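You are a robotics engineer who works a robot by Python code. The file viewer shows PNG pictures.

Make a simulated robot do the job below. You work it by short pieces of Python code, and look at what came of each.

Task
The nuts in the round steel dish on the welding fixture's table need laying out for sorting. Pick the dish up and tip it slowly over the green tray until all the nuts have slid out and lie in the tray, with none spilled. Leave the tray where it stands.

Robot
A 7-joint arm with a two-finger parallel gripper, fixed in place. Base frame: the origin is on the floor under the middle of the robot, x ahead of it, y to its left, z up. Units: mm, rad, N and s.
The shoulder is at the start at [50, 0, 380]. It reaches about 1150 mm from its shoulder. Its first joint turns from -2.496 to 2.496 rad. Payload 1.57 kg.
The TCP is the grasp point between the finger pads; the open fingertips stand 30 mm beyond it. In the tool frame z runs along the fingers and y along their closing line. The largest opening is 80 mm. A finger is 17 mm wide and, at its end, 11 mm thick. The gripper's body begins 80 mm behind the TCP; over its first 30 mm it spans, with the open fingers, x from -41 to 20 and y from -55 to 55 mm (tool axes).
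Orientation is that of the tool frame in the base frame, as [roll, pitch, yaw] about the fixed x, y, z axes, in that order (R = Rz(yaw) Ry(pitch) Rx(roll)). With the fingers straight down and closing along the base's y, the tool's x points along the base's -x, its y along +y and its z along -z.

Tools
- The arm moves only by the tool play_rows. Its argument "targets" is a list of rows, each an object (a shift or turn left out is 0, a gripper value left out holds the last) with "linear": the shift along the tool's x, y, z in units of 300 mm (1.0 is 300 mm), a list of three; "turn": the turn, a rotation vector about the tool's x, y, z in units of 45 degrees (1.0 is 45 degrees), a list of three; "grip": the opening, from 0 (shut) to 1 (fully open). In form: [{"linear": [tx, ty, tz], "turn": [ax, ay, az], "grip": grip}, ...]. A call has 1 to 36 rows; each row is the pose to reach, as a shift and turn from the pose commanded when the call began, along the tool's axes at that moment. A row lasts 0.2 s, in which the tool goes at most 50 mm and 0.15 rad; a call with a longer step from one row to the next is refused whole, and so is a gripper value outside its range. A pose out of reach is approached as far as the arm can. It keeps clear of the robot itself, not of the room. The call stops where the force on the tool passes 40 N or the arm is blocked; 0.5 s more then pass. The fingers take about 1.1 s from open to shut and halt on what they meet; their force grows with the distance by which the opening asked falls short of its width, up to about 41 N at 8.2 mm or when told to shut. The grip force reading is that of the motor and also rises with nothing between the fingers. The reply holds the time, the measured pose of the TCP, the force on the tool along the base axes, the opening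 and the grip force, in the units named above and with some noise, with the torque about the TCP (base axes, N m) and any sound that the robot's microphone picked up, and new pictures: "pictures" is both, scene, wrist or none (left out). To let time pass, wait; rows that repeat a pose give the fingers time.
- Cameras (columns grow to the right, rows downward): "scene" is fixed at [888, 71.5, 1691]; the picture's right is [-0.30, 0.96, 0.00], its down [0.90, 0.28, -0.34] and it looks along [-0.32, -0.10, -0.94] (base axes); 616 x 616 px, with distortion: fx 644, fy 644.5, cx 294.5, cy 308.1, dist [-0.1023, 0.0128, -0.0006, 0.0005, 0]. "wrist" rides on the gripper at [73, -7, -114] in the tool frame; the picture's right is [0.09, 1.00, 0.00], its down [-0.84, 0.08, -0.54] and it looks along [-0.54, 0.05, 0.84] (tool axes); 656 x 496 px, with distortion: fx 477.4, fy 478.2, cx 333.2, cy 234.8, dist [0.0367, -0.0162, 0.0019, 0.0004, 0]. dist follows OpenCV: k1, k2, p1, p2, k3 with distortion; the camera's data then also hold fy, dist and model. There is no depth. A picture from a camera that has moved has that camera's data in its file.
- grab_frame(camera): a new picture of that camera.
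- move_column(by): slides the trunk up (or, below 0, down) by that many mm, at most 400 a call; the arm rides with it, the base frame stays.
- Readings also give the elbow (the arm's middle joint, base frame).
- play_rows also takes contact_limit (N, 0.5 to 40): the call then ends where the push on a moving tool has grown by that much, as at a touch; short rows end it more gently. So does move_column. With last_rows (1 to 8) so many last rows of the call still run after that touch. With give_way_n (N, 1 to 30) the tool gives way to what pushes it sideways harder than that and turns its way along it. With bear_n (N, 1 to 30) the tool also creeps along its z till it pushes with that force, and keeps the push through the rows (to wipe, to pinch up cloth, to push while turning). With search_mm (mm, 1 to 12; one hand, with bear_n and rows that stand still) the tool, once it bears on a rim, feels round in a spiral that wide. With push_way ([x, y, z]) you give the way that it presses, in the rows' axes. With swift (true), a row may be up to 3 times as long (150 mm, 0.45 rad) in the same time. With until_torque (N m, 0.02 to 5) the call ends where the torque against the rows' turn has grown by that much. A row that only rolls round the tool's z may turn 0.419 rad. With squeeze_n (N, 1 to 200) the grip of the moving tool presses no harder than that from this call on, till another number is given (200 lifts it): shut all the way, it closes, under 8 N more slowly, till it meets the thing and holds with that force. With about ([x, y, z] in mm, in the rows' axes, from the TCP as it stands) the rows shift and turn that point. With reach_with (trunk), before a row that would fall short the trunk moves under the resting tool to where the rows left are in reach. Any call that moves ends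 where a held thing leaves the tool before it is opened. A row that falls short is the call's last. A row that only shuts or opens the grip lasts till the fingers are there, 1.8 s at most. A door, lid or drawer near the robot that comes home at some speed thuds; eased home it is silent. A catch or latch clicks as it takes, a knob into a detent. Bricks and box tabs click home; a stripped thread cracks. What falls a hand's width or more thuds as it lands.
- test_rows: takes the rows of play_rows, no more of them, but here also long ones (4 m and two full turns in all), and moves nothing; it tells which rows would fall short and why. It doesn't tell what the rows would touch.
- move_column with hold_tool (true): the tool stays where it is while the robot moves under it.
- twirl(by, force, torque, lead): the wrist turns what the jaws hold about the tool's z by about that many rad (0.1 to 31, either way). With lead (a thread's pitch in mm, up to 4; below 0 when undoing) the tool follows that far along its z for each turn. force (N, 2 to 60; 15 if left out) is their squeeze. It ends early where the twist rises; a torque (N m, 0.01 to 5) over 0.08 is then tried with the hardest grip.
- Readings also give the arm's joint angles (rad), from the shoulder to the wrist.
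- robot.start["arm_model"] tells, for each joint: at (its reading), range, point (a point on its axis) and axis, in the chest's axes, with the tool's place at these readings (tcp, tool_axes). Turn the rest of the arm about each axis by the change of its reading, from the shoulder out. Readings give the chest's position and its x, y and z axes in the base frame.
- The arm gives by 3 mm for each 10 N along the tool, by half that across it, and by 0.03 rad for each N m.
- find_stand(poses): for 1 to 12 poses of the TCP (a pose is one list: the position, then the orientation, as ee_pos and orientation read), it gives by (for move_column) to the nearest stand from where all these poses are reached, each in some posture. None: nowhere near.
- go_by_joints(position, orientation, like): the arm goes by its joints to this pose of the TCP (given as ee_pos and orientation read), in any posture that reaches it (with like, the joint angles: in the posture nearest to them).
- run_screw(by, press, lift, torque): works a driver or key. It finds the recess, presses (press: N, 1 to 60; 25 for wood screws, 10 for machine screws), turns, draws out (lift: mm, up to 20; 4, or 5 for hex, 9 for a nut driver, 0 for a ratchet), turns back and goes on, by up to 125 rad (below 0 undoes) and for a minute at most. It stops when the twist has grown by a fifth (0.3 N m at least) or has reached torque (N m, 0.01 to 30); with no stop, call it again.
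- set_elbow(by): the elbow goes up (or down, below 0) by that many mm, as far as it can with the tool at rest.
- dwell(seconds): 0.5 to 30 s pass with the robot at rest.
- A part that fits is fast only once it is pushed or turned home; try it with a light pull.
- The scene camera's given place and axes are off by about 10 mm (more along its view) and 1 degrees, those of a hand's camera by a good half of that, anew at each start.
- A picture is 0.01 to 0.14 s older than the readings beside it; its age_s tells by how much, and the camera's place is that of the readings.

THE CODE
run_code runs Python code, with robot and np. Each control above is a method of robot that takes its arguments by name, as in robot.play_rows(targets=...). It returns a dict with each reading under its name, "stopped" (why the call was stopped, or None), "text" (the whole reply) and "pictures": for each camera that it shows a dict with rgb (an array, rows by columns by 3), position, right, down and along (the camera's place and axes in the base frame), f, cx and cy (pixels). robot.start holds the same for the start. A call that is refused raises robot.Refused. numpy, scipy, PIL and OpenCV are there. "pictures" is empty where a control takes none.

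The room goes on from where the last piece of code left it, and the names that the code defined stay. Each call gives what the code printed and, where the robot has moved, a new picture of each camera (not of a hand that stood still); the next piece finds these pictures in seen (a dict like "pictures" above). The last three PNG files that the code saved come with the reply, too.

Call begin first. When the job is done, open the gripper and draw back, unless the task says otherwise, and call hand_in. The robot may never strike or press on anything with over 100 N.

Request:
begin()

```text
The code runs in /workdir/runs/start0.
clock: 0.0
ee_pos: [535.0, 13.9, 737.0]
orientation: [-3.141, -0.002, -3.142]
ft_force: [0.3, -0.1, 0.1]
torque: [0.01, 0.01, 0.01]
gripper_width: 80.0
gripper_force: 0.0
joint angles: [0.089, 0.093, -0.056, 0.209, 0.12, 0.663, -0.005]
elbow: [268.6, 15.9, 975.4]
trunk travel left (down, up): [-100.0, 110.0]
chest position: [14.1, 0.2, 469.0]
chest axes: [[0.9995, 0.0, -0.0308], [0.0, 1.0, -0.001], [0.0308, 0.001, 0.9995]]
at 0 s; pictures: scene, wrist
```

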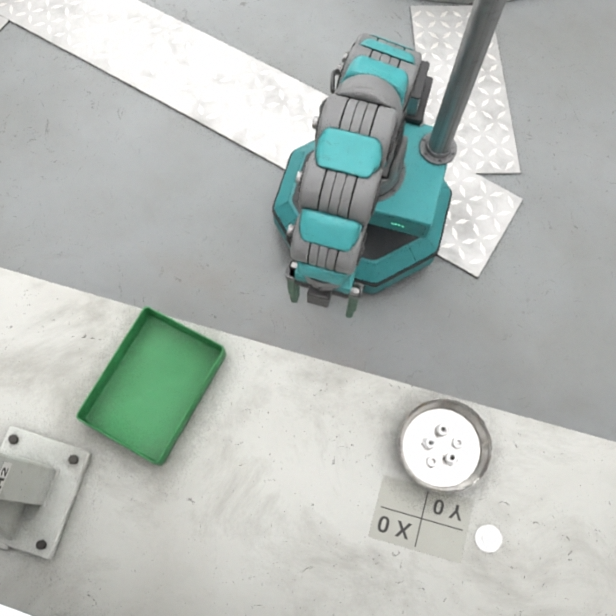

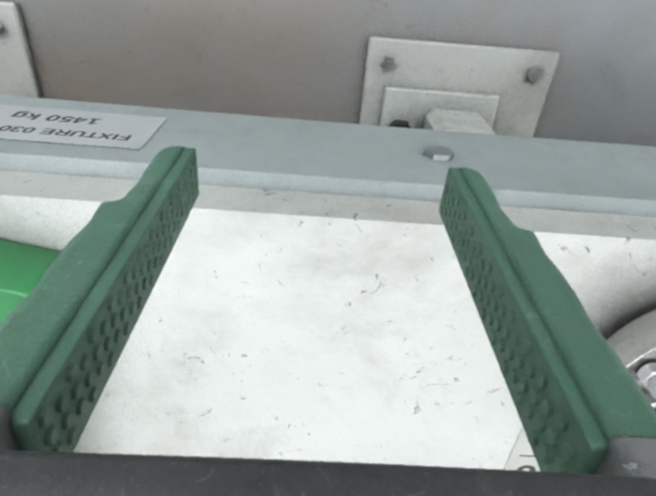

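```python
import cv2
from PIL import Image
s=robot.start
for k,v in s.items():
    if k!='pictures': print(k,v)
for c,p in s['pictures'].items():
    print(c,{k:v for k,v in p.items() if k!='rgb'})
im=s['pictures']['scene']['rgb']
Image.fromarray(im[370:570,350:550]).resize((1000,1000),Image.BICUBIC).save('a.png')
Image.fromarray(im[280:500,40:260]).resize((880,880),Image.BICUBIC).save('b.png')
```

```text
stopped None
text clock: 0.0
ee_pos: [535.0, 13.9, 737.0]
orientation: [-3.141, -0.002, -3.142]
ft_force: [0.3, -0.1, 0.1]
torque: [0.01, 0.01, 0.01]
gripper_width: 80.0
gripper_force: 0.0
joint angles: [0.089, 0.093, -0.056, 0.209, 0.12, 0.663, -0.005]
elbow: [268.6, 15.9, 975.4]
trunk travel left (down, up): [-100.0, 110.0]
chest position: [14.1, 0.2, 469.0]
chest axes: [[0.9995, 0.0, -0.0308], [0.0, 1.0, -0.001], [0.0308, 0.001, 0.9995]]
clock 0.0
ee_pos [535.0, 13.9, 737.0]
orientation [-3.141, -0.002, -3.142]
ft_force [0.3, -0.1, 0.1]
torque [0.01, 0.01, 0.01]
gripper_width 80.0
gripper_force 0.0
joint angles [0.089, 0.093, -0.056, 0.209, 0.12, 0.663, -0.005]
elbow [268.6, 15.9, 975.4]
trunk travel left (down, up) [-100.0, 110.0]
chest position [14.1, 0.2, 469.0]
chest axes [[0.9995, 0.0, -0.0308], [0.0, 1.0, -0.001], [0.0308, 0.001, 0.9995]]
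arm_model {'at': [0.08919, 0.09285, -0.05637, 0.21014, 0.12095, 0.66288, -0.00576], 'range': [[-2.46091, 2.46091], [-0.41888, 0.64577], [-0.62832, 0.62832], [-0.29671, 0.64577], [-2.86234, 2.86234], [-0.68068, 0.68068], [-3.00197, 3.00197]], 'point': [[38.4, -0.4, -87.4], [51.3, -2.4, 140.5], [86.8, -2.0, 279.9], [237.8, 13.6, 515.2], [301.7, 13.2, 548.3], [476.2, 12.3, 510.1], [479.8, 12.4, 450.2]], 'axis': [[0.0308, 0.001, -0.9995], [0.2672, 2.9881, 0.0113], [1.9313, -0.1708, -0.4909], [0.2442, 3.9703, -0.4209], [0.8879, -0.0059, 0.4599], [0.0167, 2.9999, 0.0059], [0.0602, 0.0016, -0.9982]], 'slides': [False, False, False, False, False, False, False], 'tcp': [489.1, 12.6, 295.5], 'tool_axes': [[-0.9982, -0.0001, -0.0602], [-0.0002, 1.0, 0.0016], [0.0602, 0.0016, -0.9982]]}
scene {'position': array([ 888. ,   71.5, 1691. ]), 'right': array([-0.2952,  0.9554,  0.    ]), 'down': array([ 0.8996,  0.2779, -0.3369]), 'along': array([-0.3218, -0.0994, -0.9416]), 'f': 644.0, 'cx': 294.5, 'cy': 308.1, 'fy': 644.5, 'dist': array([-0.1023,  0.0128, -0.0006,  0.0005,  0.    ]), 'model': 'radial', 'age_s': 0.043}
wrist {'position': array([462.1,   8.5, 849.1]), 'right': array([-9.040e-02,  9.959e-01, -6.000e-04]), 'down': array([0.8384, 0.0764, 0.5397]), 'along': array([ 0.5376,  0.0483, -0.8418]), 'f': 477.4, 'cx': 333.2, 'cy': 234.8, 'fy': 478.2, 'dist': array([ 0.0367, -0.0162,  0.0019,  0.0004,  0.    ]), 'model': 'radial', 'age_s': 0.048}
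at 0 s; pictures: a.png, b.png
```

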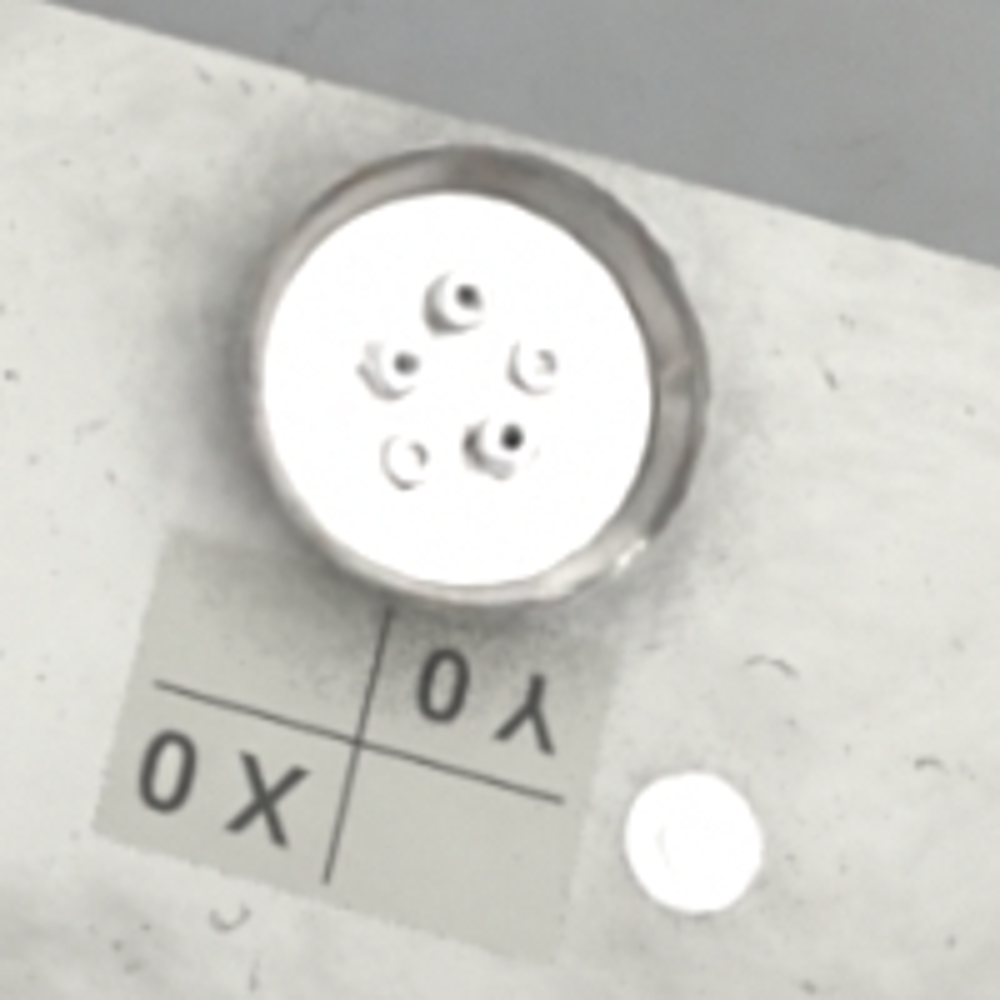

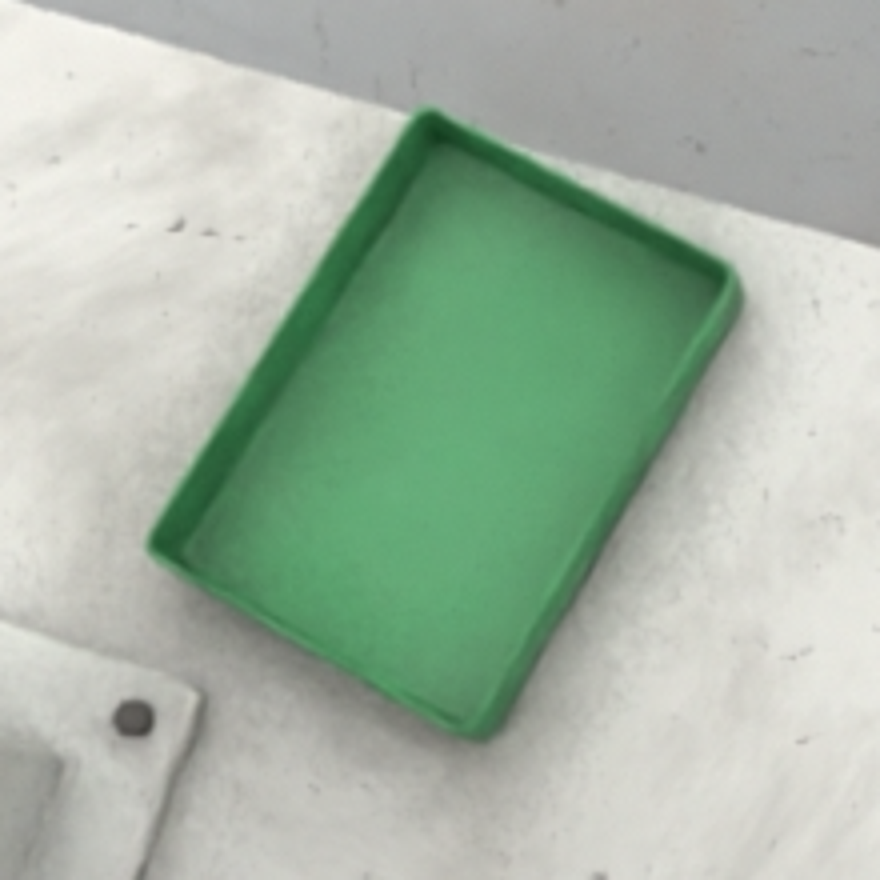

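```python
from scipy.spatial.transform import Rotation as Rot
def ray(p,u,v):
    K=np.array([[p['f'],0,p['cx']],[0,p['fy'],p['cy']],[0,0,1.]])
    n=cv2.undistortPoints(np.array([[[u,v]]],float),K,np.array(p['dist'],float))[0,0]
    d=np.array(p['right'])*n[0]+np.array(p['down'])*n[1]+np.array(p['along'])
    return np.array(p['position'],float),d/np.linalg.norm(d)
def onz(p,u,v,z):
    o,d=ray(p,u,v); return o+d*(z-o[2])/d[2]
def proj(p,X):
    X=np.atleast_2d(np.array(X,float))-np.array(p['position'])
    C=np.stack([X@np.array(p['right']),X@np.array(p['down']),X@np.array(p['along'])],1)
    K=np.array([[p['f'],0,p['cx']],[0,p['fy'],p['cy']],[0,0,1.]])
    return cv2.projectPoints(C,np.zeros(3),np.zeros(3),K,np.array(p['dist'],float))[0][:,0]
def tri(obs):
    A=np.zeros((3,3));b=np.zeros(3)
    for p,u,v in obs:
        o,d=ray(p,u,v);M=np.eye(3)-np.outer(d,d);A+=M;b+=M@o
    X=np.linalg.solve(A,b)
    return X,[np.linalg.norm(np.cross(X-ray(p,u,v)[0],ray(p,u,v)[1])) for p,u,v in obs]
S0=s['pictures']['scene'];W0=s['pictures']['wrist']
for z in [300,400,500,600]:
    print(z,'edge',onz(S0,300,353,z).round(),onz(W0,330,215,z).round(),'dish',onz(S0,445,445,z).round(),onz(S0,400,445,z).round(),onz(S0,491,445,z).round(),'tray',onz(S0,152,385,z).round())
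```

```text
300 edge [511. -32. 300.] [782.  33. 300.] dish [616. 326. 300.] [644. 233. 300.] [587. 423. 300.] tray [ 679. -324.  300.]
400 edge [538. -25. 400.] [724.  28. 400.] dish [635. 308. 400.] [661. 221. 400.] [609. 398. 400.] tray [ 694. -295.  400.]
500 edge [565. -17. 500.] [665.  24. 500.] dish [655. 290. 500.] [679. 210. 500.] [631. 372. 500.] tray [ 709. -267.  500.]
600 edge [592. -10. 600.] [607.  20. 600.] dish [675. 271. 600.] [696. 198. 600.] [652. 347. 600.] tray [ 724. -238.  600.]
at 0 s; pictures: none, as the robot has not moved
```

```python
last=s
def Rof(r): return Rot.from_euler('xyz',r['orientation'])
cmdP=np.array(s['ee_pos'],float); cmdR=Rof(s)
RD=Rot.from_matrix(np.array([[-1,0,0],[0,1,0],[0,0,-1.]]))
def show(r):
    print({k:r[k] for k in ['clock','ee_pos','orientation','ft_force','torque','gripper_width','gripper_force','joint angles','stopped'] if k in r})
def mkrows(poses,grip=None,P0=None,R0=None):
    P0=cmdP if P0 is None else P0; R0=cmdR if R0 is None else R0
    rows=[]
    for P,R in poses:
        d={'linear':(R0.inv().apply(np.array(P)-P0)/300).tolist(),'turn':((R0.inv()*R).as_rotvec()/(np.pi/4)).tolist()}
        if grip is not None: d['grip']=grip
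        rows.append(d)
    return rows
def interp(P0,R0,P,R,step=30,ast=0.1,ease=True):
    P=np.array(P,float); rv=(R0.inv()*R).as_rotvec()
    n=max(np.linalg.norm(P-P0)/step,np.linalg.norm(rv)/ast,1)
    if ease:
        n=int(np.ceil(n*1.5)); ts=[(1-np.cos(np.pi*(i+1)/n))/2 for i in range(n)]
    else:
        n=int(np.ceil(n)); ts=[(i+1)/n for i in range(n)]
    return [(P0+(P-P0)*t,R0*Rot.from_rotvec(rv*t)) for t in ts]
def play(poses,grip=None,pictures=None,**kw):
    global cmdP,cmdR,last
    for i in range(0,len(poses),36):
        ch=poses[i:i+36]
        a=dict(kw)
        if pictures and i+36>=len(poses): a['pictures']=pictures
        r=robot.play_rows(targets=mkrows(ch,grip),**a); last=r
        if r['stopped']:
            print('STOPPED',r['text']); cmdP=np.array(r['ee_pos'],float); cmdR=Rof(r); return r
        cmdP=np.array(ch[-1][0],float); cmdR=ch[-1][1]
    return r
def move(P,R=None,step=30,ast=0.09,grip=None,pictures=None,ease=True,**kw):
    R=cmdR if R is None else R
    r=play(interp(cmdP,cmdR,P,R,step,ast,ease),grip,pictures,**kw); show(r); return r
r=move([520,14,860],RD)
r=move([520,270,860],RD,pictures='both')
print(r['text'])
W1=r['pictures']['wrist'];S1=r['pictures']['scene']
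```

```text
{'clock': 1.3, 'ee_pos': [532.6, 13.2, 747.0], 'orientation': [-3.14, -0.002, -3.142], 'ft_force': [-0.2, -0.2, 0.4], 'torque': [0.0, -0.06, -0.01], 'gripper_width': 80.0, 'gripper_force': 0.0, 'joint angles': [-0.037, 0.096, 0.003, 0.201, -0.009, 0.675, 0.03], 'stopped': None}
{'clock': 2.4, 'ee_pos': [532.1, 69.5, 745.2], 'orientation': [-3.136, -0.003, 3.141], 'ft_force': [-0.4, 0.3, 0.6], 'torque': [0.03, 0.03, -0.01], 'gripper_width': 80.0, 'gripper_force': 0.0, 'joint angles': [-0.093, 0.099, -0.028, 0.195, 0.054, 0.677, 0.136], 'stopped': None}
clock: 2.4
ee_pos: [532.1, 69.5, 745.2]
orientation: [-3.136, -0.003, 3.141]
ft_force: [-0.4, 0.3, 0.6]
torque: [0.03, 0.03, -0.01]
gripper_width: 80.0
gripper_force: 0.0
joint angles: [-0.093, 0.099, -0.028, 0.195, 0.054, 0.677, 0.136]
elbow: [269.4, 38.2, 979.8]
out of reach, approached as far as the arm can: row 5 (row 5: joint 6 at its end (1 is at the shoulder); short by 26.0 mm and 0.0 rad)
joints allow a turn about the tool's z of: [2.793, -3.142]
trunk travel left (down, up): [-100.0, 110.0]
chest position: [14.2, 0.4, 469.5]
chest axes: [[0.9995, 0.0, -0.0308], [0.0, 1.0, -0.0015], [0.0308, 0.0015, 0.9995]]
at 2 s; pictures: scene, wrist
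```

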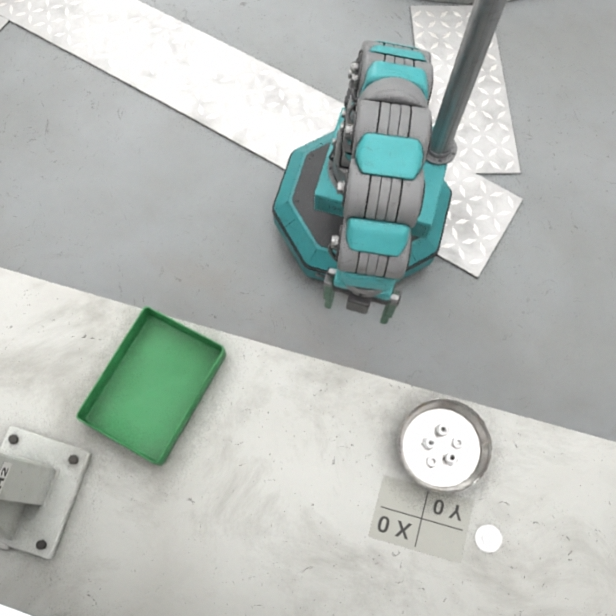

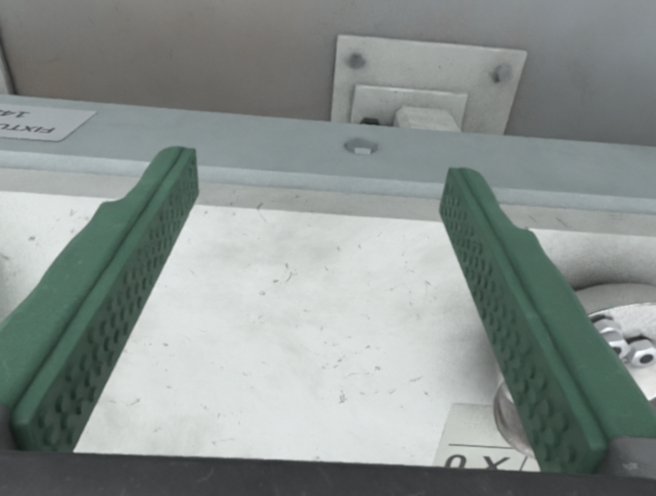

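```python
from scipy.optimize import least_squares
AM=s['arm_model']; q0=np.array(AM['at']); rng=np.array(AM['range'])
def fk(q,r=None,dz=0):
    r=last if r is None else r
    P=np.array(AM['tcp'],float); R=Rot.from_matrix(np.array(AM['tool_axes']).T)
    for i in range(6,-1,-1):
        Q=Rot.from_rotvec(np.array(AM['axis'][i])*(q[i]-q0[i])); c=np.array(AM['point'][i])
        P=c+Q.apply(P-c); R=Q*R
    C=Rot.from_matrix(np.array(r['chest axes']).T)
    return np.array(r['chest position'])+C.apply(P)+[0,0,dz],C*R
print(fk(q0,s)[0],fk(q0,s)[1].as_euler('xyz'))
print(fk(last['joint angles'])[0],last['ee_pos'])
def sync():
    global cmdP,cmdR
    cmdP=np.array(last['ee_pos'],float); cmdR=Rof(last)
sync()
def play(poses,grip=None,pictures=None,**kw):
    global cmdP,cmdR,last
    for i in range(0,len(poses),36):
        ch=poses[i:i+36]
        a=dict(kw)
        if pictures and i+36>=len(poses): a['pictures']=pictures
        r=robot.play_rows(targets=mkrows(ch,grip),**a); last=r
        if r['stopped'] or 'out of reach' in r['text']:
            print('STOPPED/SHORT',r['text']); sync(); r['bad']=True; return r
        cmdP=np.array(ch[-1][0],float); cmdR=ch[-1][1]
    return r
def test(poses):
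    t=robot.test_rows(targets=mkrows(poses)); print(t['text']); return t
for P in [[560,270,750],[600,270,800],[650,270,850],[747,270,650]]:
    print(P); test([(np.array(P),RD)])
```

```text
[512.06937735  13.0878948  749.28239578] [ 3.1409913   0.0294299  -3.14144612]
[513.34143148  71.29970937 758.136418  ] [532.1, 69.5, 745.2]
[560, 270, 750]
would fall short: row 1 (row 1: joint 6 at its end (1 is at the shoulder); short by 195.0 mm and 0.0 rad; the last pose is in reach with the trunk moved by 100.0 mm; with reach_with the robot looks for a place from which the rows are in reach)
[600, 270, 800]
would fall short: row 1 (row 1: joint 6 at its end (1 is at the shoulder); short by 216.0 mm and 0.0 rad; no clear posture reaches the last pose from here; it does with the tool turned by [0.367, -0.367, 0.0] rad about the base axes; with reach_with the robot looks for a place from which the rows are in reach)
[650, 270, 850]
would fall short: row 1 (row 1: joint 6 at its end (1 is at the shoulder); short by 254.0 mm and 0.0 rad; no clear posture reaches the last pose from here; with reach_with the robot looks for a place from which the rows are in reach)
[747, 270, 650]
would fall short: row 1 (row 1: joint 6 at its end (1 is at the shoulder); short by 291.0 mm and 0.0 rad; no clear posture reaches the last pose from here; it does with the tool turned by [0.367, -0.367, 0.0] rad about the base axes; with reach_with the robot looks for a place from which the rows are in reach)
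at 2 s; pictures: scene, wrist
```

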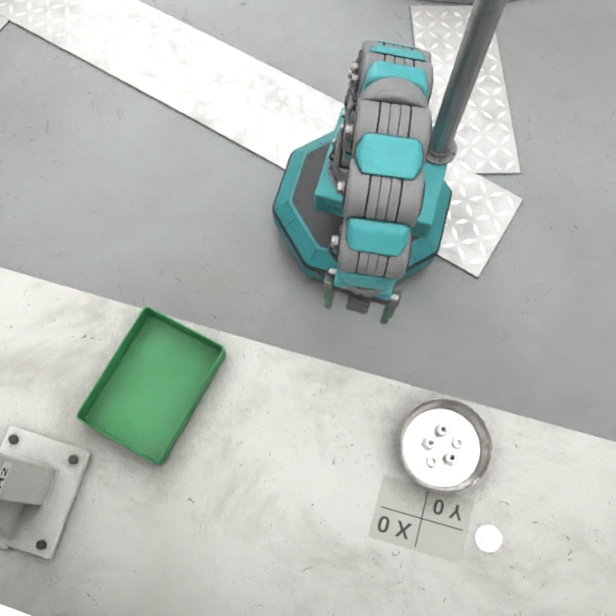

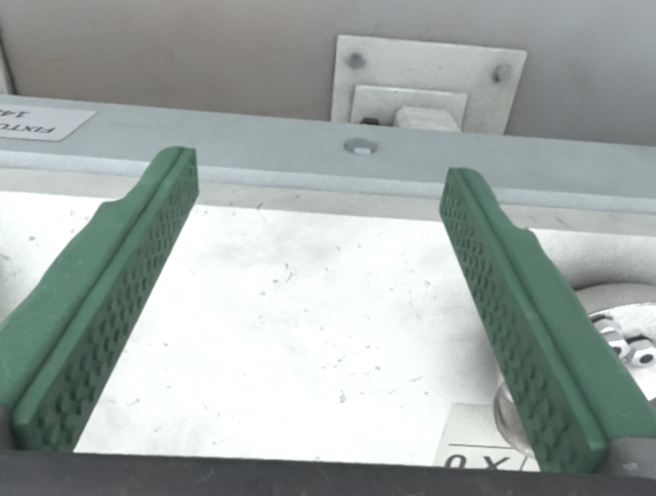

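```python
r=robot.move_column(by=105); last=r; sync(); print(r['text'])
def fk(q,r=None,dz=0):
    r=last if r is None else r
    P=np.array(AM['tcp'],float); R=Rot.from_matrix(np.array(AM['tool_axes']).T)
    for i in range(6,-1,-1):
        Q=Rot.from_rotvec(np.array(AM['axis'][i])*(q[i]-q0[i])); c=np.array(AM['point'][i])
        P=c+Q.apply(P-c); R=Q*R
    C=Rot.from_matrix(np.array(r['chest axes']).T)
    return C.apply(np.array(r['chest position'])+C.apply(P))+[0,0,dz+4],C*C*R
print(fk(last['joint angles'])[0],last['ee_pos'])
def ik(P,R,qi=None,dz=0,w=0.3):
    qi=np.clip(np.array(last['joint angles'] if qi is None else qi,float),rng[:,0]+1e-3,rng[:,1]-1e-3)
    def f(q):
        p,r=fk(q,dz=dz); return np.r_[p-P,300*(r*R.inv()).as_rotvec(),w*(q-qi),w*5*q[2]]
    o=least_squares(f,qi,bounds=(rng[:,0],rng[:,1]))
    return o.x,np.linalg.norm(o.fun[:3]),np.linalg.norm(o.fun[3:6])/300
def Rz(a): return Rot.from_euler('z',a,degrees=True)
def Ry(a): return Rot.from_euler('y',a,degrees=True)
def Rx(a): return Rot.from_euler('x',a,degrees=True)
for P,R in [([540,230,820],Rz(23)*RD),([600,240,790],Rz(23)*Ry(-10)*RD),([610,245,640],Rz(23)*Ry(-10)*RD),([610,245,640],Rz(23)*RD)]:
    q,e,a=ik(np.array(P),R); print(P,q.round(2),round(e,1),round(a,3))
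```

```text
clock: 4.1
ee_pos: [533.3, 68.9, 849.5]
orientation: [-3.14, -0.004, 3.141]
ft_force: [0.3, 0.4, 0.3]
torque: [0.01, -0.01, 0.01]
gripper_width: 80.0
gripper_force: 0.1
joint angles: [-0.175, 0.096, 0.009, 0.202, -0.026, 0.672, 0.159]
elbow: [266.1, 31.2, 1085.1]
trunk travel left (down, up): [-205.0, 5.0]
chest position: [17.6, 0.8, 573.8]
chest axes: [[0.9995, -0.0001, -0.0308], [0.0, 1.0, -0.0013], [0.0308, 0.0013, 0.9995]]
[537.82084099  76.12962524 848.0584354 ] [533.3, 68.9, 849.5]
[540, 230, 820] [-0.43  0.14 -0.01  0.16  0.02  0.68  0.05] 0.0 0.0
[600, 240, 790] [-0.41  0.17 -0.01  0.16  0.01  0.6   0.02] 0.0 0.0
[610, 245, 640] [-0.41  0.22 -0.01  0.23 -0.    0.45  0.03] 0.0 0.0
[610, 245, 640] [-0.41  0.25 -0.01  0.17  0.01  0.56  0.02] 0.0 0.0
at 4 s; pictures: scene, wrist
```

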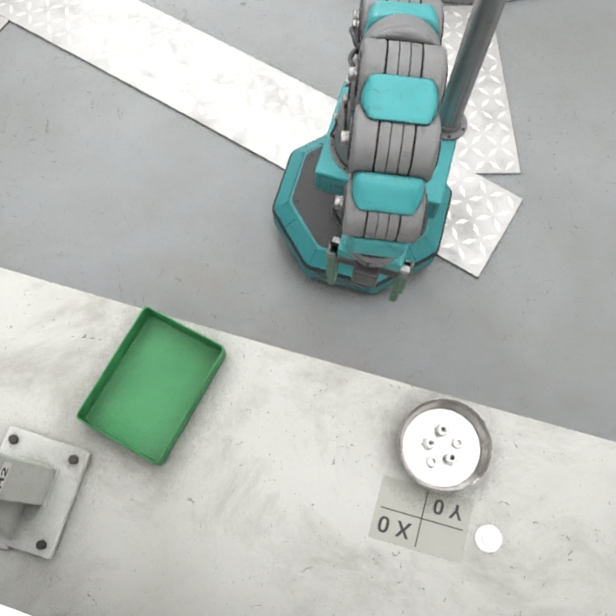

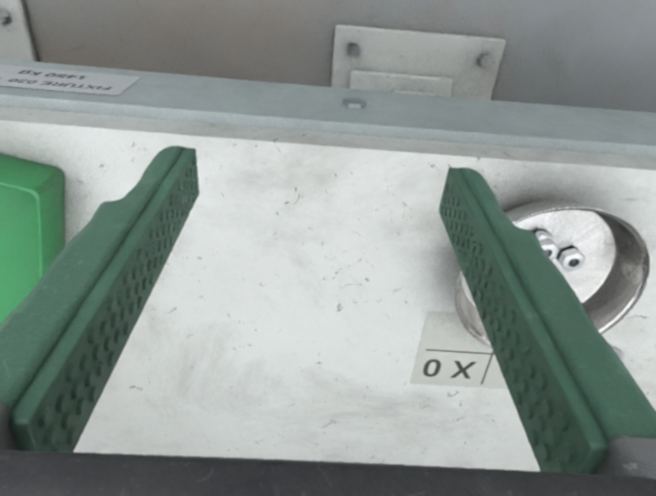

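```python
W2=seen['wrist']
r=move([550,225,800],Rz(23)*Ry(-3)*RD,pictures='both')
W3=r['pictures']['wrist']
Image.fromarray(W3['rgb']).resize((1312,992),Image.BICUBIC).save('a.png')
```

```text
{'clock': 6.4, 'ee_pos': [548.6, 225.4, 801.8], 'orientation': [-3.136, 0.055, -2.743], 'ft_force': [-0.7, -0.2, 0.2], 'torque': [-0.01, -0.03, -0.01], 'gripper_width': 80.0, 'gripper_force': 0.0, 'joint angles': [-0.346, 0.129, -0.058, 0.208, 0.096, 0.611, 0.023], 'stopped': None}
at 6 s; pictures: scene, wrist, a.png
```

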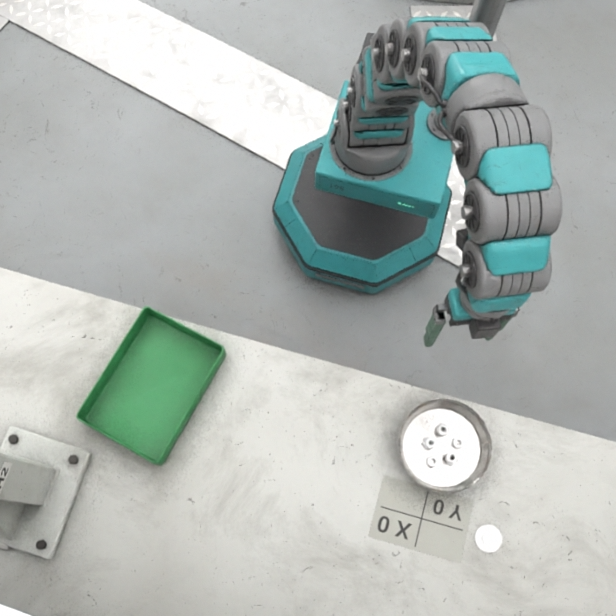

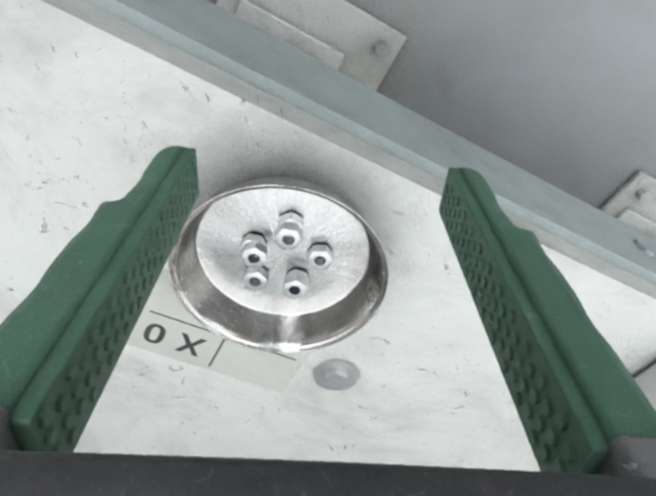

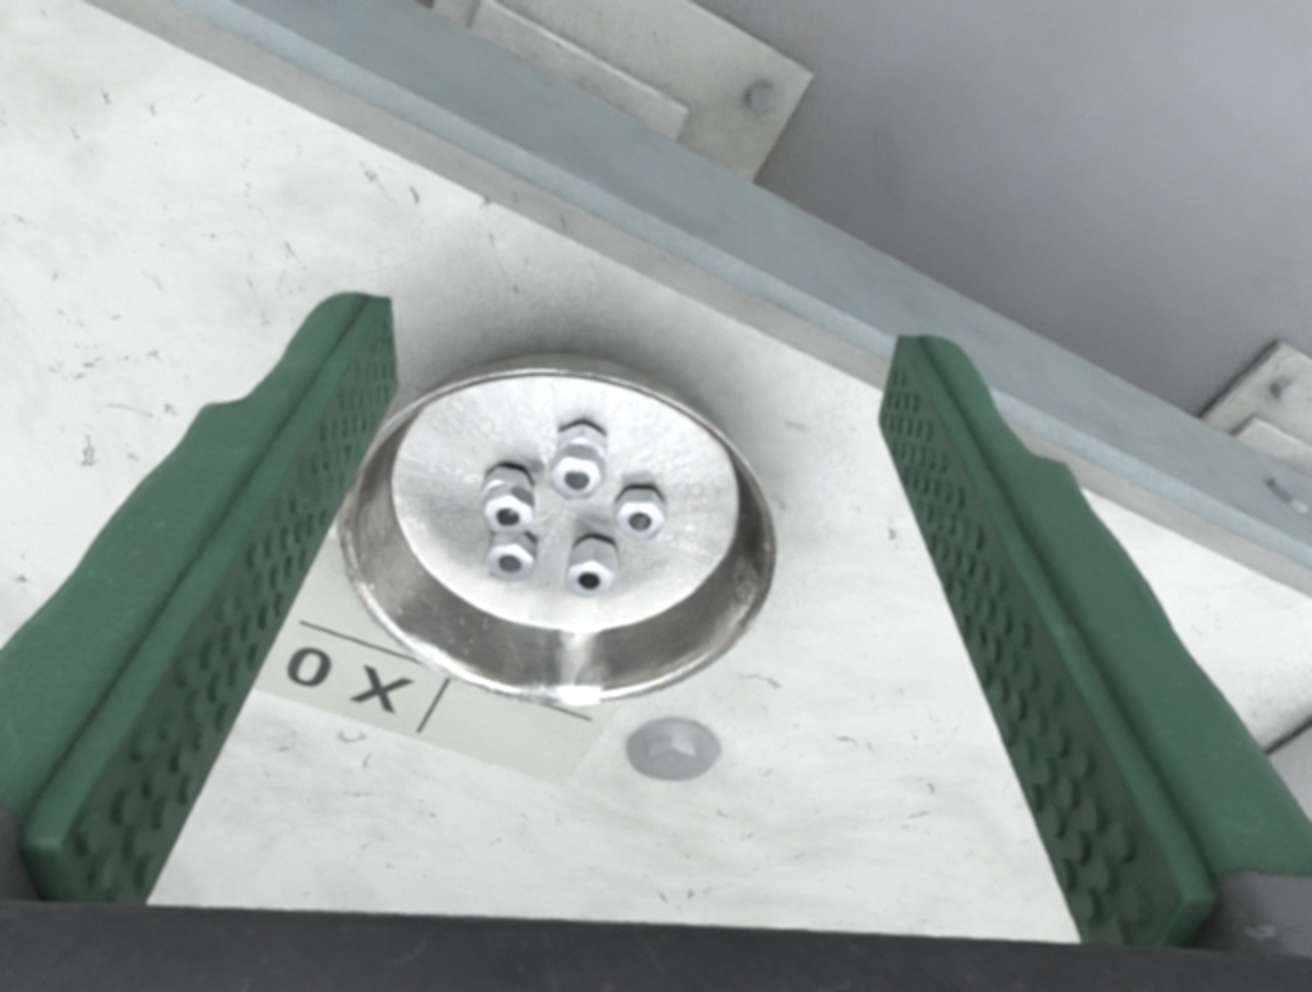

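```python
r=move([600,255,745],Rz(23)*Ry(-3)*RD,pictures='wrist')
W4=robot.grab_frame(camera='wrist')['pictures']['wrist']
Image.fromarray(W4['rgb']).resize((1312,992),Image.BICUBIC).save('a.png')
r=move([610,215,760],Rz(60)*Ry(-3)*RD,pictures='wrist')
W5=robot.grab_frame(camera='wrist')['pictures']['wrist']
Image.fromarray(W5['rgb']).resize((1312,992),Image.BICUBIC).save('b.png')
```

```text
{'clock': 8.4, 'ee_pos': [599.5, 255.6, 746.3], 'orientation': [-3.138, 0.055, -2.743], 'ft_force': [0.6, -0.7, -1.1], 'torque': [-0.03, 0.01, 0.01], 'gripper_width': 80.0, 'gripper_force': 0.1, 'joint angles': [-0.346, 0.183, -0.066, 0.187, 0.098, 0.585, 0.042], 'stopped': None}
{'clock': 11.1, 'ee_pos': [608.9, 215.3, 760.8], 'orientation': [-3.139, 0.057, -2.093], 'ft_force': [0.8, 0.7, 0.3], 'torque': [-0.01, -0.02, 0.01], 'gripper_width': 80.0, 'gripper_force': 0.0, 'joint angles': [-0.314, 0.182, -0.03, 0.178, 0.079, 0.602, -0.681], 'stopped': None}
at 11 s; pictures: scene, wrist, a.png, b.png
```

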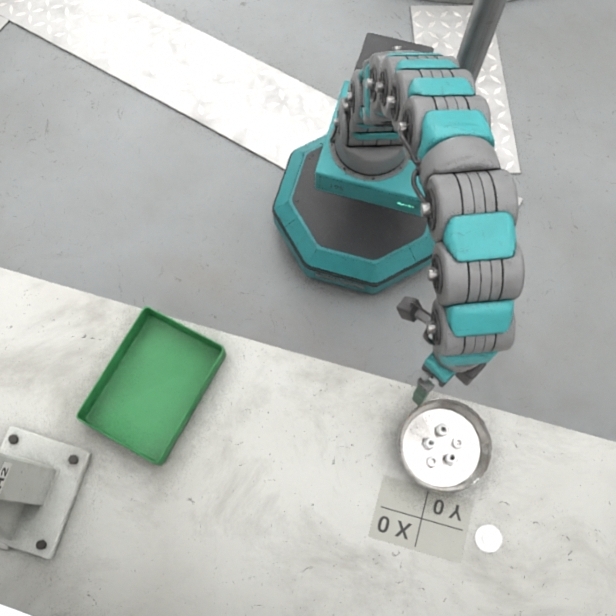

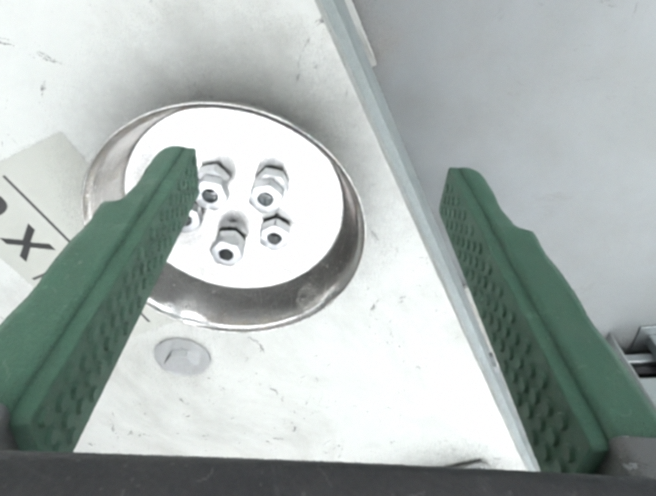

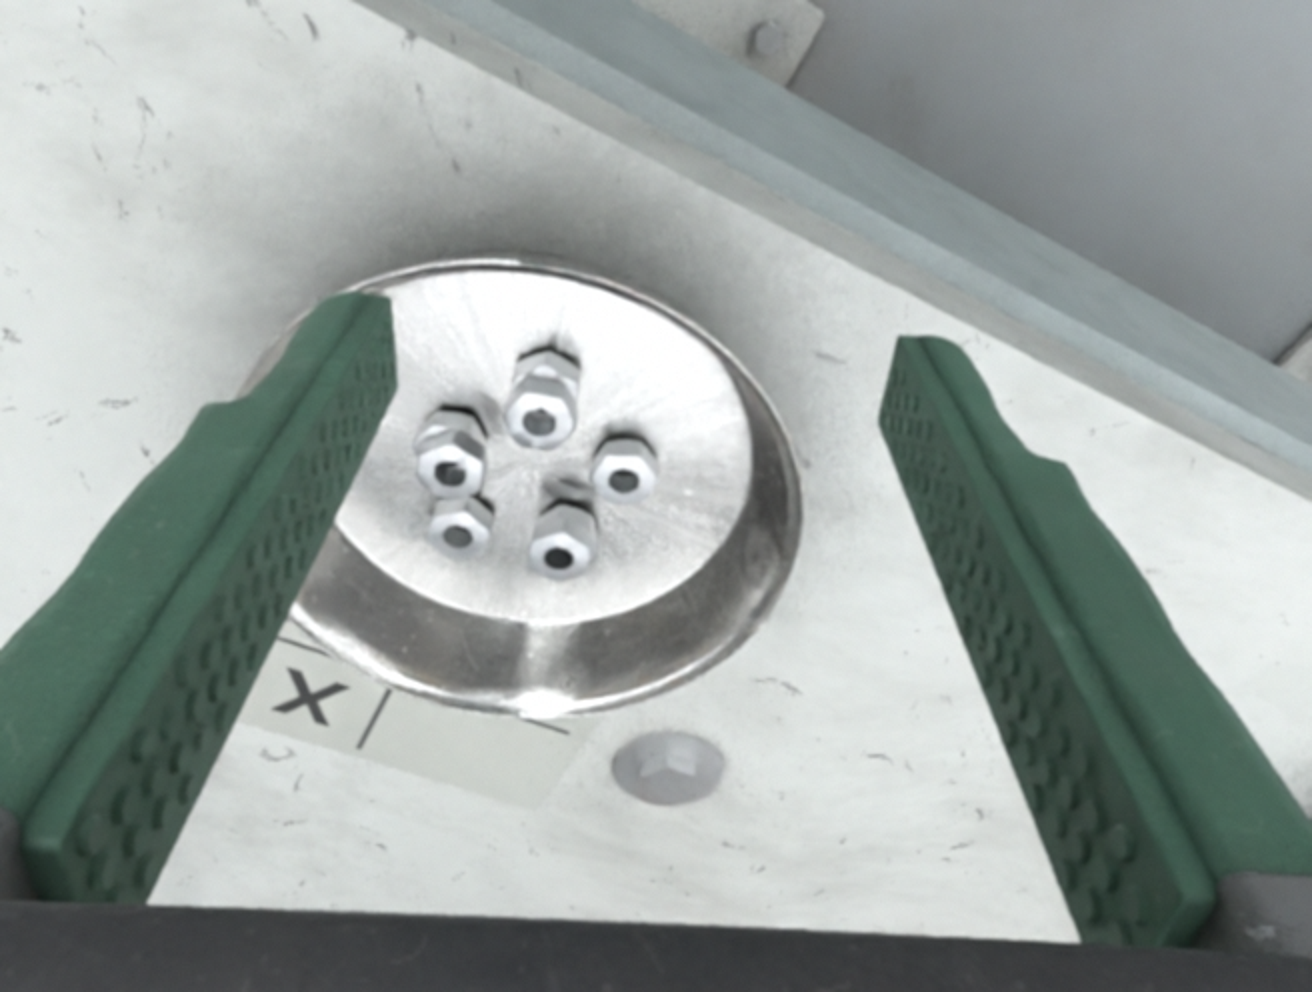

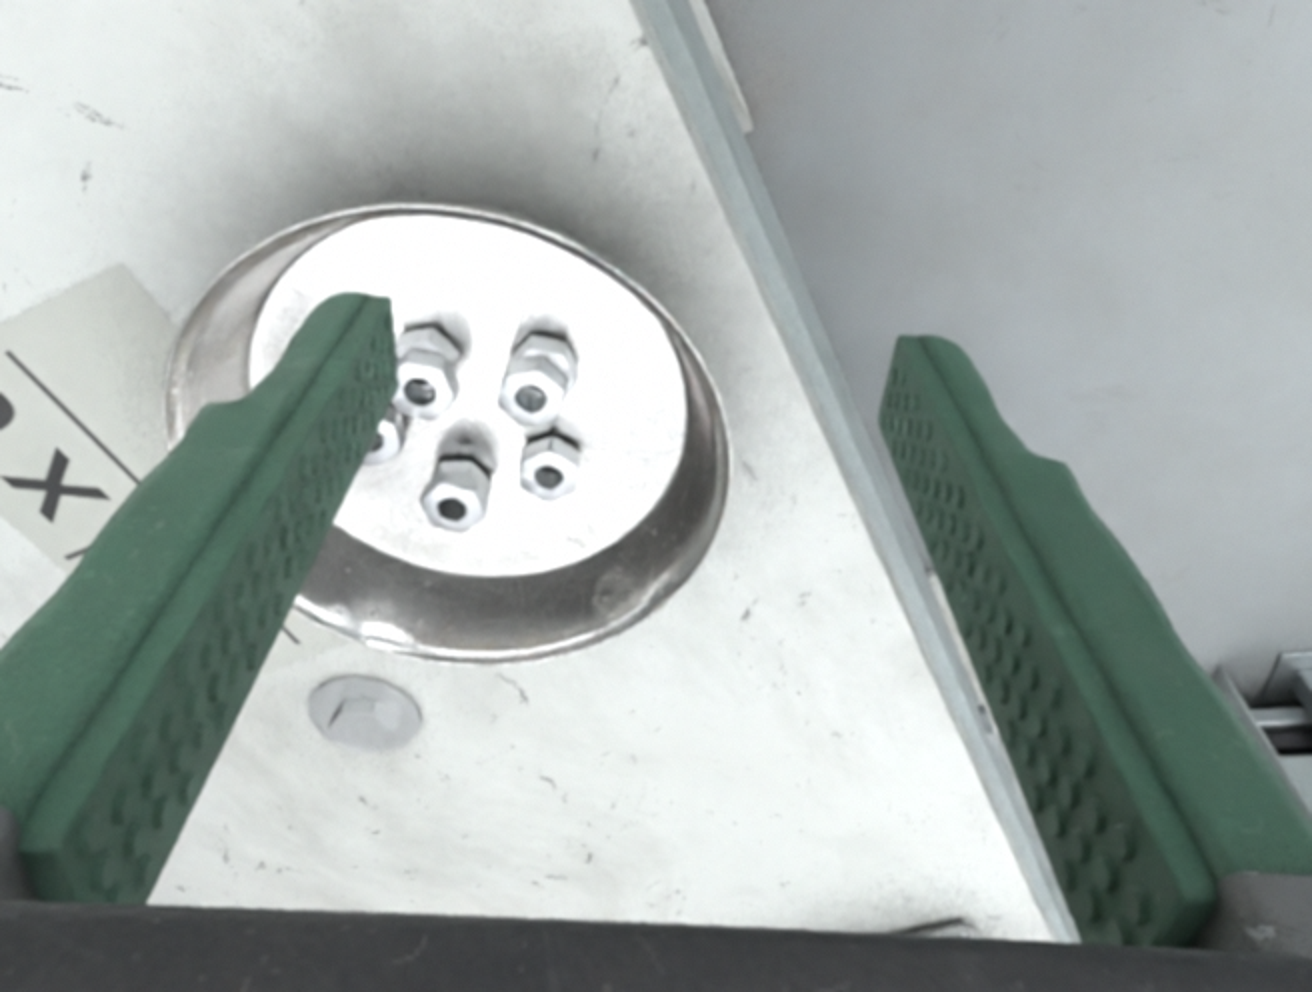

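```python
def h(u,v): return ((u+.5)/2-.5,(v+.5)/2-.5)
# table points
for nm,obs in {'X':[(W3,*h(384,690)),(W4,*h(311,697)),(W5,*h(56,486))],
 'lineend':[(W3,*h(420,731)),(W4,*h(360,747))],
 'lineend2':[(W3,*h(590,718)),(W4,*h(569,732)),(W5,*h(299,643))],
 'disc':[(W3,*h(673,748)),(W4,*h(668,767)),(W5,*h(365,711))],
 'n1':[(W3,*h(577,479)),(W4,*h(541,422)),(W5,*h(531,398))],
 'n2':[(W3,*h(640,520)),(W4,*h(624,481)),(W5,*h(547,476))],
 'n3':[(W3,*h(589,579)),(W4,*h(558,557)),(W5,*h(452,508))],
 'n4':[(W3,*h(509,516)),(W4,*h(450,473)),(W5,*h(419,392))],
 'n5':[(W3,*h(510,563)),(W4,*h(458,536))]}.items():
    X,e=tri(obs); print(nm,X.round(1),np.round(e,1))
Xs=(350+285/5,370+797/5)
X,e=tri([(W3,*h(384,690)),(W4,*h(311,697)),(W5,*h(56,486)),(S0,350+273/5-.4,370+800/5-.4)]);print(X,e)
X,e=tri([(W3,*h(673,748)),(W4,*h(668,767)),(W5,*h(365,711)),(S0,350+694/5-.4,370+842/5-.4)]);print(X,e)
rim={3:[(560,371),(660,392),(740,453),(774,540),(745,625),(660,686),(570,700),(480,685),(390,631),(342,540),(400,412),(470,380)],
4:[(500,261),(600,279),(700,330),(770,405),(801,500),(775,600),(700,670),(600,707),(500,709),(400,686),(320,632),(400,274)],
5:[(400,206),(500,217),(600,260),(680,327),(724,410),(729,480),(690,574),(600,639),(500,660),(400,648),(310,607),(168,400),(190,320),(250,255),(320,218)]}
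flo={3:[(393,480),(420,555),(490,610),(570,630),(650,614),(715,560),(738,495),(410,425)],
4:[(340,532),(400,585),(470,615),(530,623),(620,612),(700,568),(745,505),(751,450)],
5:[(250,370),(262,310),(300,255),(340,530),(420,567),(500,576),(580,560),(650,510),(686,430),(682,370)]}
Ws={3:W3,4:W4,5:W5}
def fitc(D,x0):
    def f(x): return [np.linalg.norm(onz(Ws[k],*h(*p),x[2])[:2]-x[:2])-x[3] for k in D for p in D[k]]
    o=least_squares(f,x0); return o.x.round(1),np.std(o.fun).round(2)
print(fitc(rim,[675,270,630,70]),fitc(flo,[675,270,600,60]))
Image.fromarray(W4['rgb'][160:310,190:350]).resize((960,900),Image.BICUBIC).save('a.png')
Image.fromarray(W5['rgb'][140:290,160:320]).resize((960,900),Image.BICUBIC).save('b.png')
```

```text
X [832.6 231.5 622.4] [1.  1.3 1.2]
lineend [837.9 253.4 632. ] [0.5 0.5]
lineend2 [806.3 321.8 622.2] [0.7 1.  1.7]
disc [810.2 366.6 618.9] [0.6 1.1 1.1]
n1 [666.2 252.1 649.2] [0.5 1.  1.3]
n2 [679.1 282.4 639.7] [0.8 1.  1.4]
n3 [705.3 275.  649.9] [0.8 1.1 1.4]
n4 [691.9 237.5 650.2] [0.9 1.2 1.5]
n5 [706.1 245.4 655.4] [0.1 0.1]
[829.18910434 232.01273722 625.46577896] [np.float64(0.5936300394287118), np.float64(2.077779474983485), np.float64(1.9121163917667792), np.float64(3.291958809636194)]
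[805.21214739 364.85655058 623.3172572 ] [np.float64(0.6423933635211088), np.float64(1.9846066289419835), np.float64(2.2617928609089835), np.float64(4.020293023338928)]
(array([691. , 258.6, 660.3,  73.9]), np.float64(0.95)) (array([691.1, 257.7, 634.4,  62.7]), np.float64(1.22))
at 11 s; pictures: a.png, b.png
```

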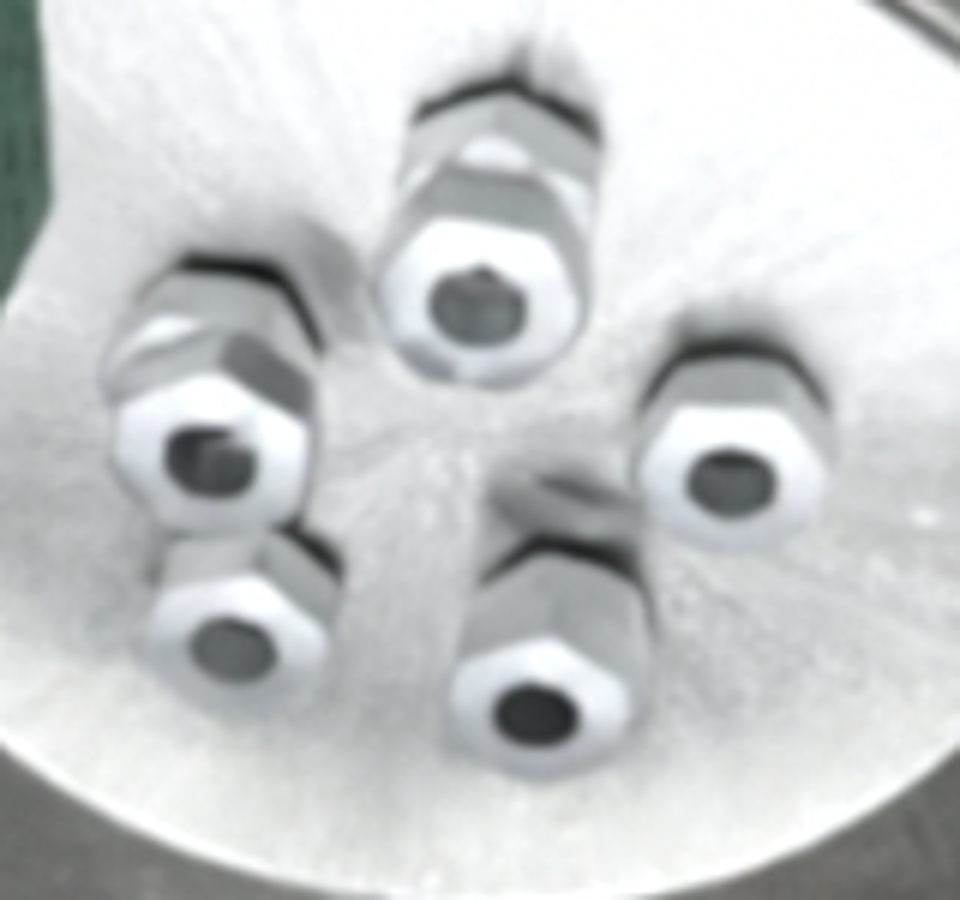

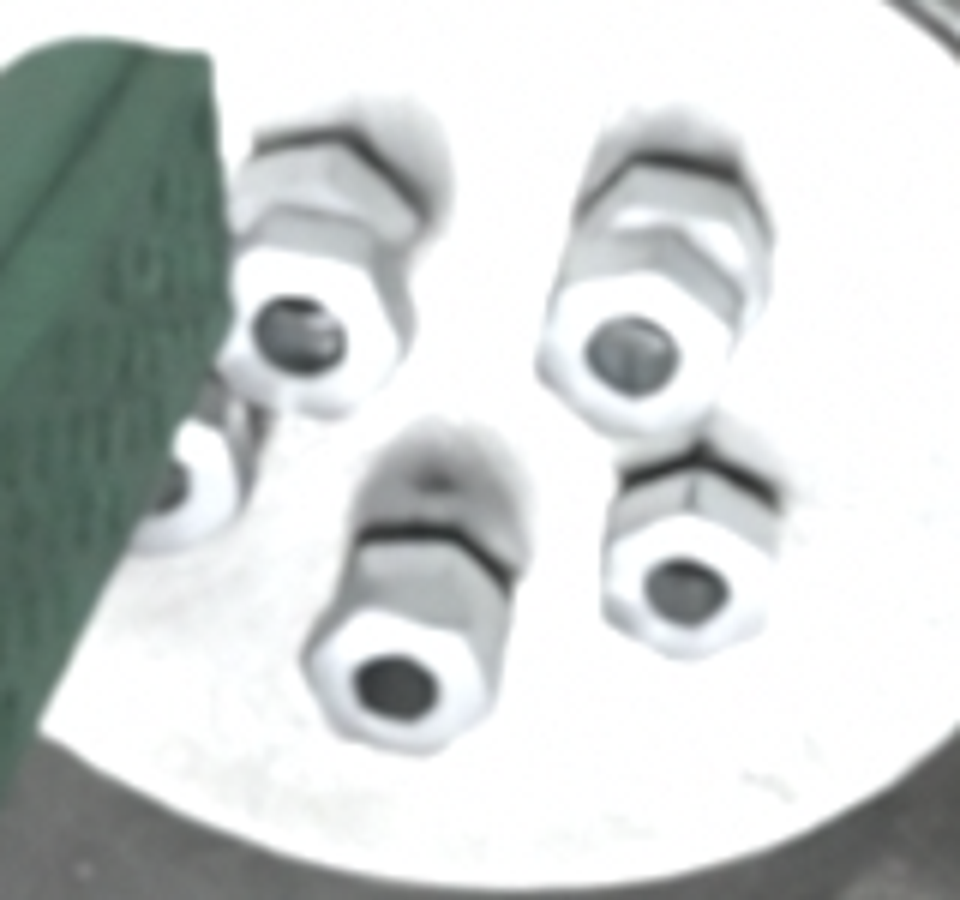

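```python
r=move([590,0,800],Rz(0)*Ry(-5)*RD)
r=move([575,-205,825],Rz(-15)*Ry(-5)*RD)
W6=robot.grab_frame(camera='wrist')['pictures']['wrist']
Image.fromarray(W6['rgb']).resize((1312,992),Image.BICUBIC).save('a.png')
r=move([630,-120,790],Rz(-50)*Ry(-5)*RD)
W7=robot.grab_frame(camera='wrist')['pictures']['wrist']
Image.fromarray(W7['rgb']).resize((1312,992),Image.BICUBIC).save('b.png')
```

```text
{'clock': 15.5, 'ee_pos': [588.9, 1.0, 799.2], 'orientation': [3.138, 0.09, 3.14], 'ft_force': [-1.0, 0.1, 0.2], 'torque': [-0.03, 0.01, 0.04], 'gripper_width': 80.0, 'gripper_force': 0.1, 'joint angles': [-0.042, 0.106, 0.024, 0.239, -0.045, 0.581, 0.016], 'stopped': None}
{'clock': 18.3, 'ee_pos': [575.6, -204.3, 824.4], 'orientation': [-3.141, 0.09, 2.882], 'ft_force': [0.3, -0.2, -0.3], 'torque': [-0.02, 0.03, -0.01], 'gripper_width': 80.0, 'gripper_force': 0.0, 'joint angles': [0.168, 0.141, 0.115, 0.164, -0.211, 0.639, -0.103], 'stopped': None}
{'clock': 20.9, 'ee_pos': [628.3, -119.0, 791.1], 'orientation': [3.137, 0.084, 2.271], 'ft_force': [-0.8, -0.1, 0.0], 'torque': [-0.01, 0.02, 0.01], 'gripper_width': 80.0, 'gripper_force': 0.0, 'joint angles': [0.087, 0.171, 0.052, 0.166, -0.145, 0.621, 0.679], 'stopped': None}
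at 21 s; pictures: scene, wrist, a.png, b.png
```

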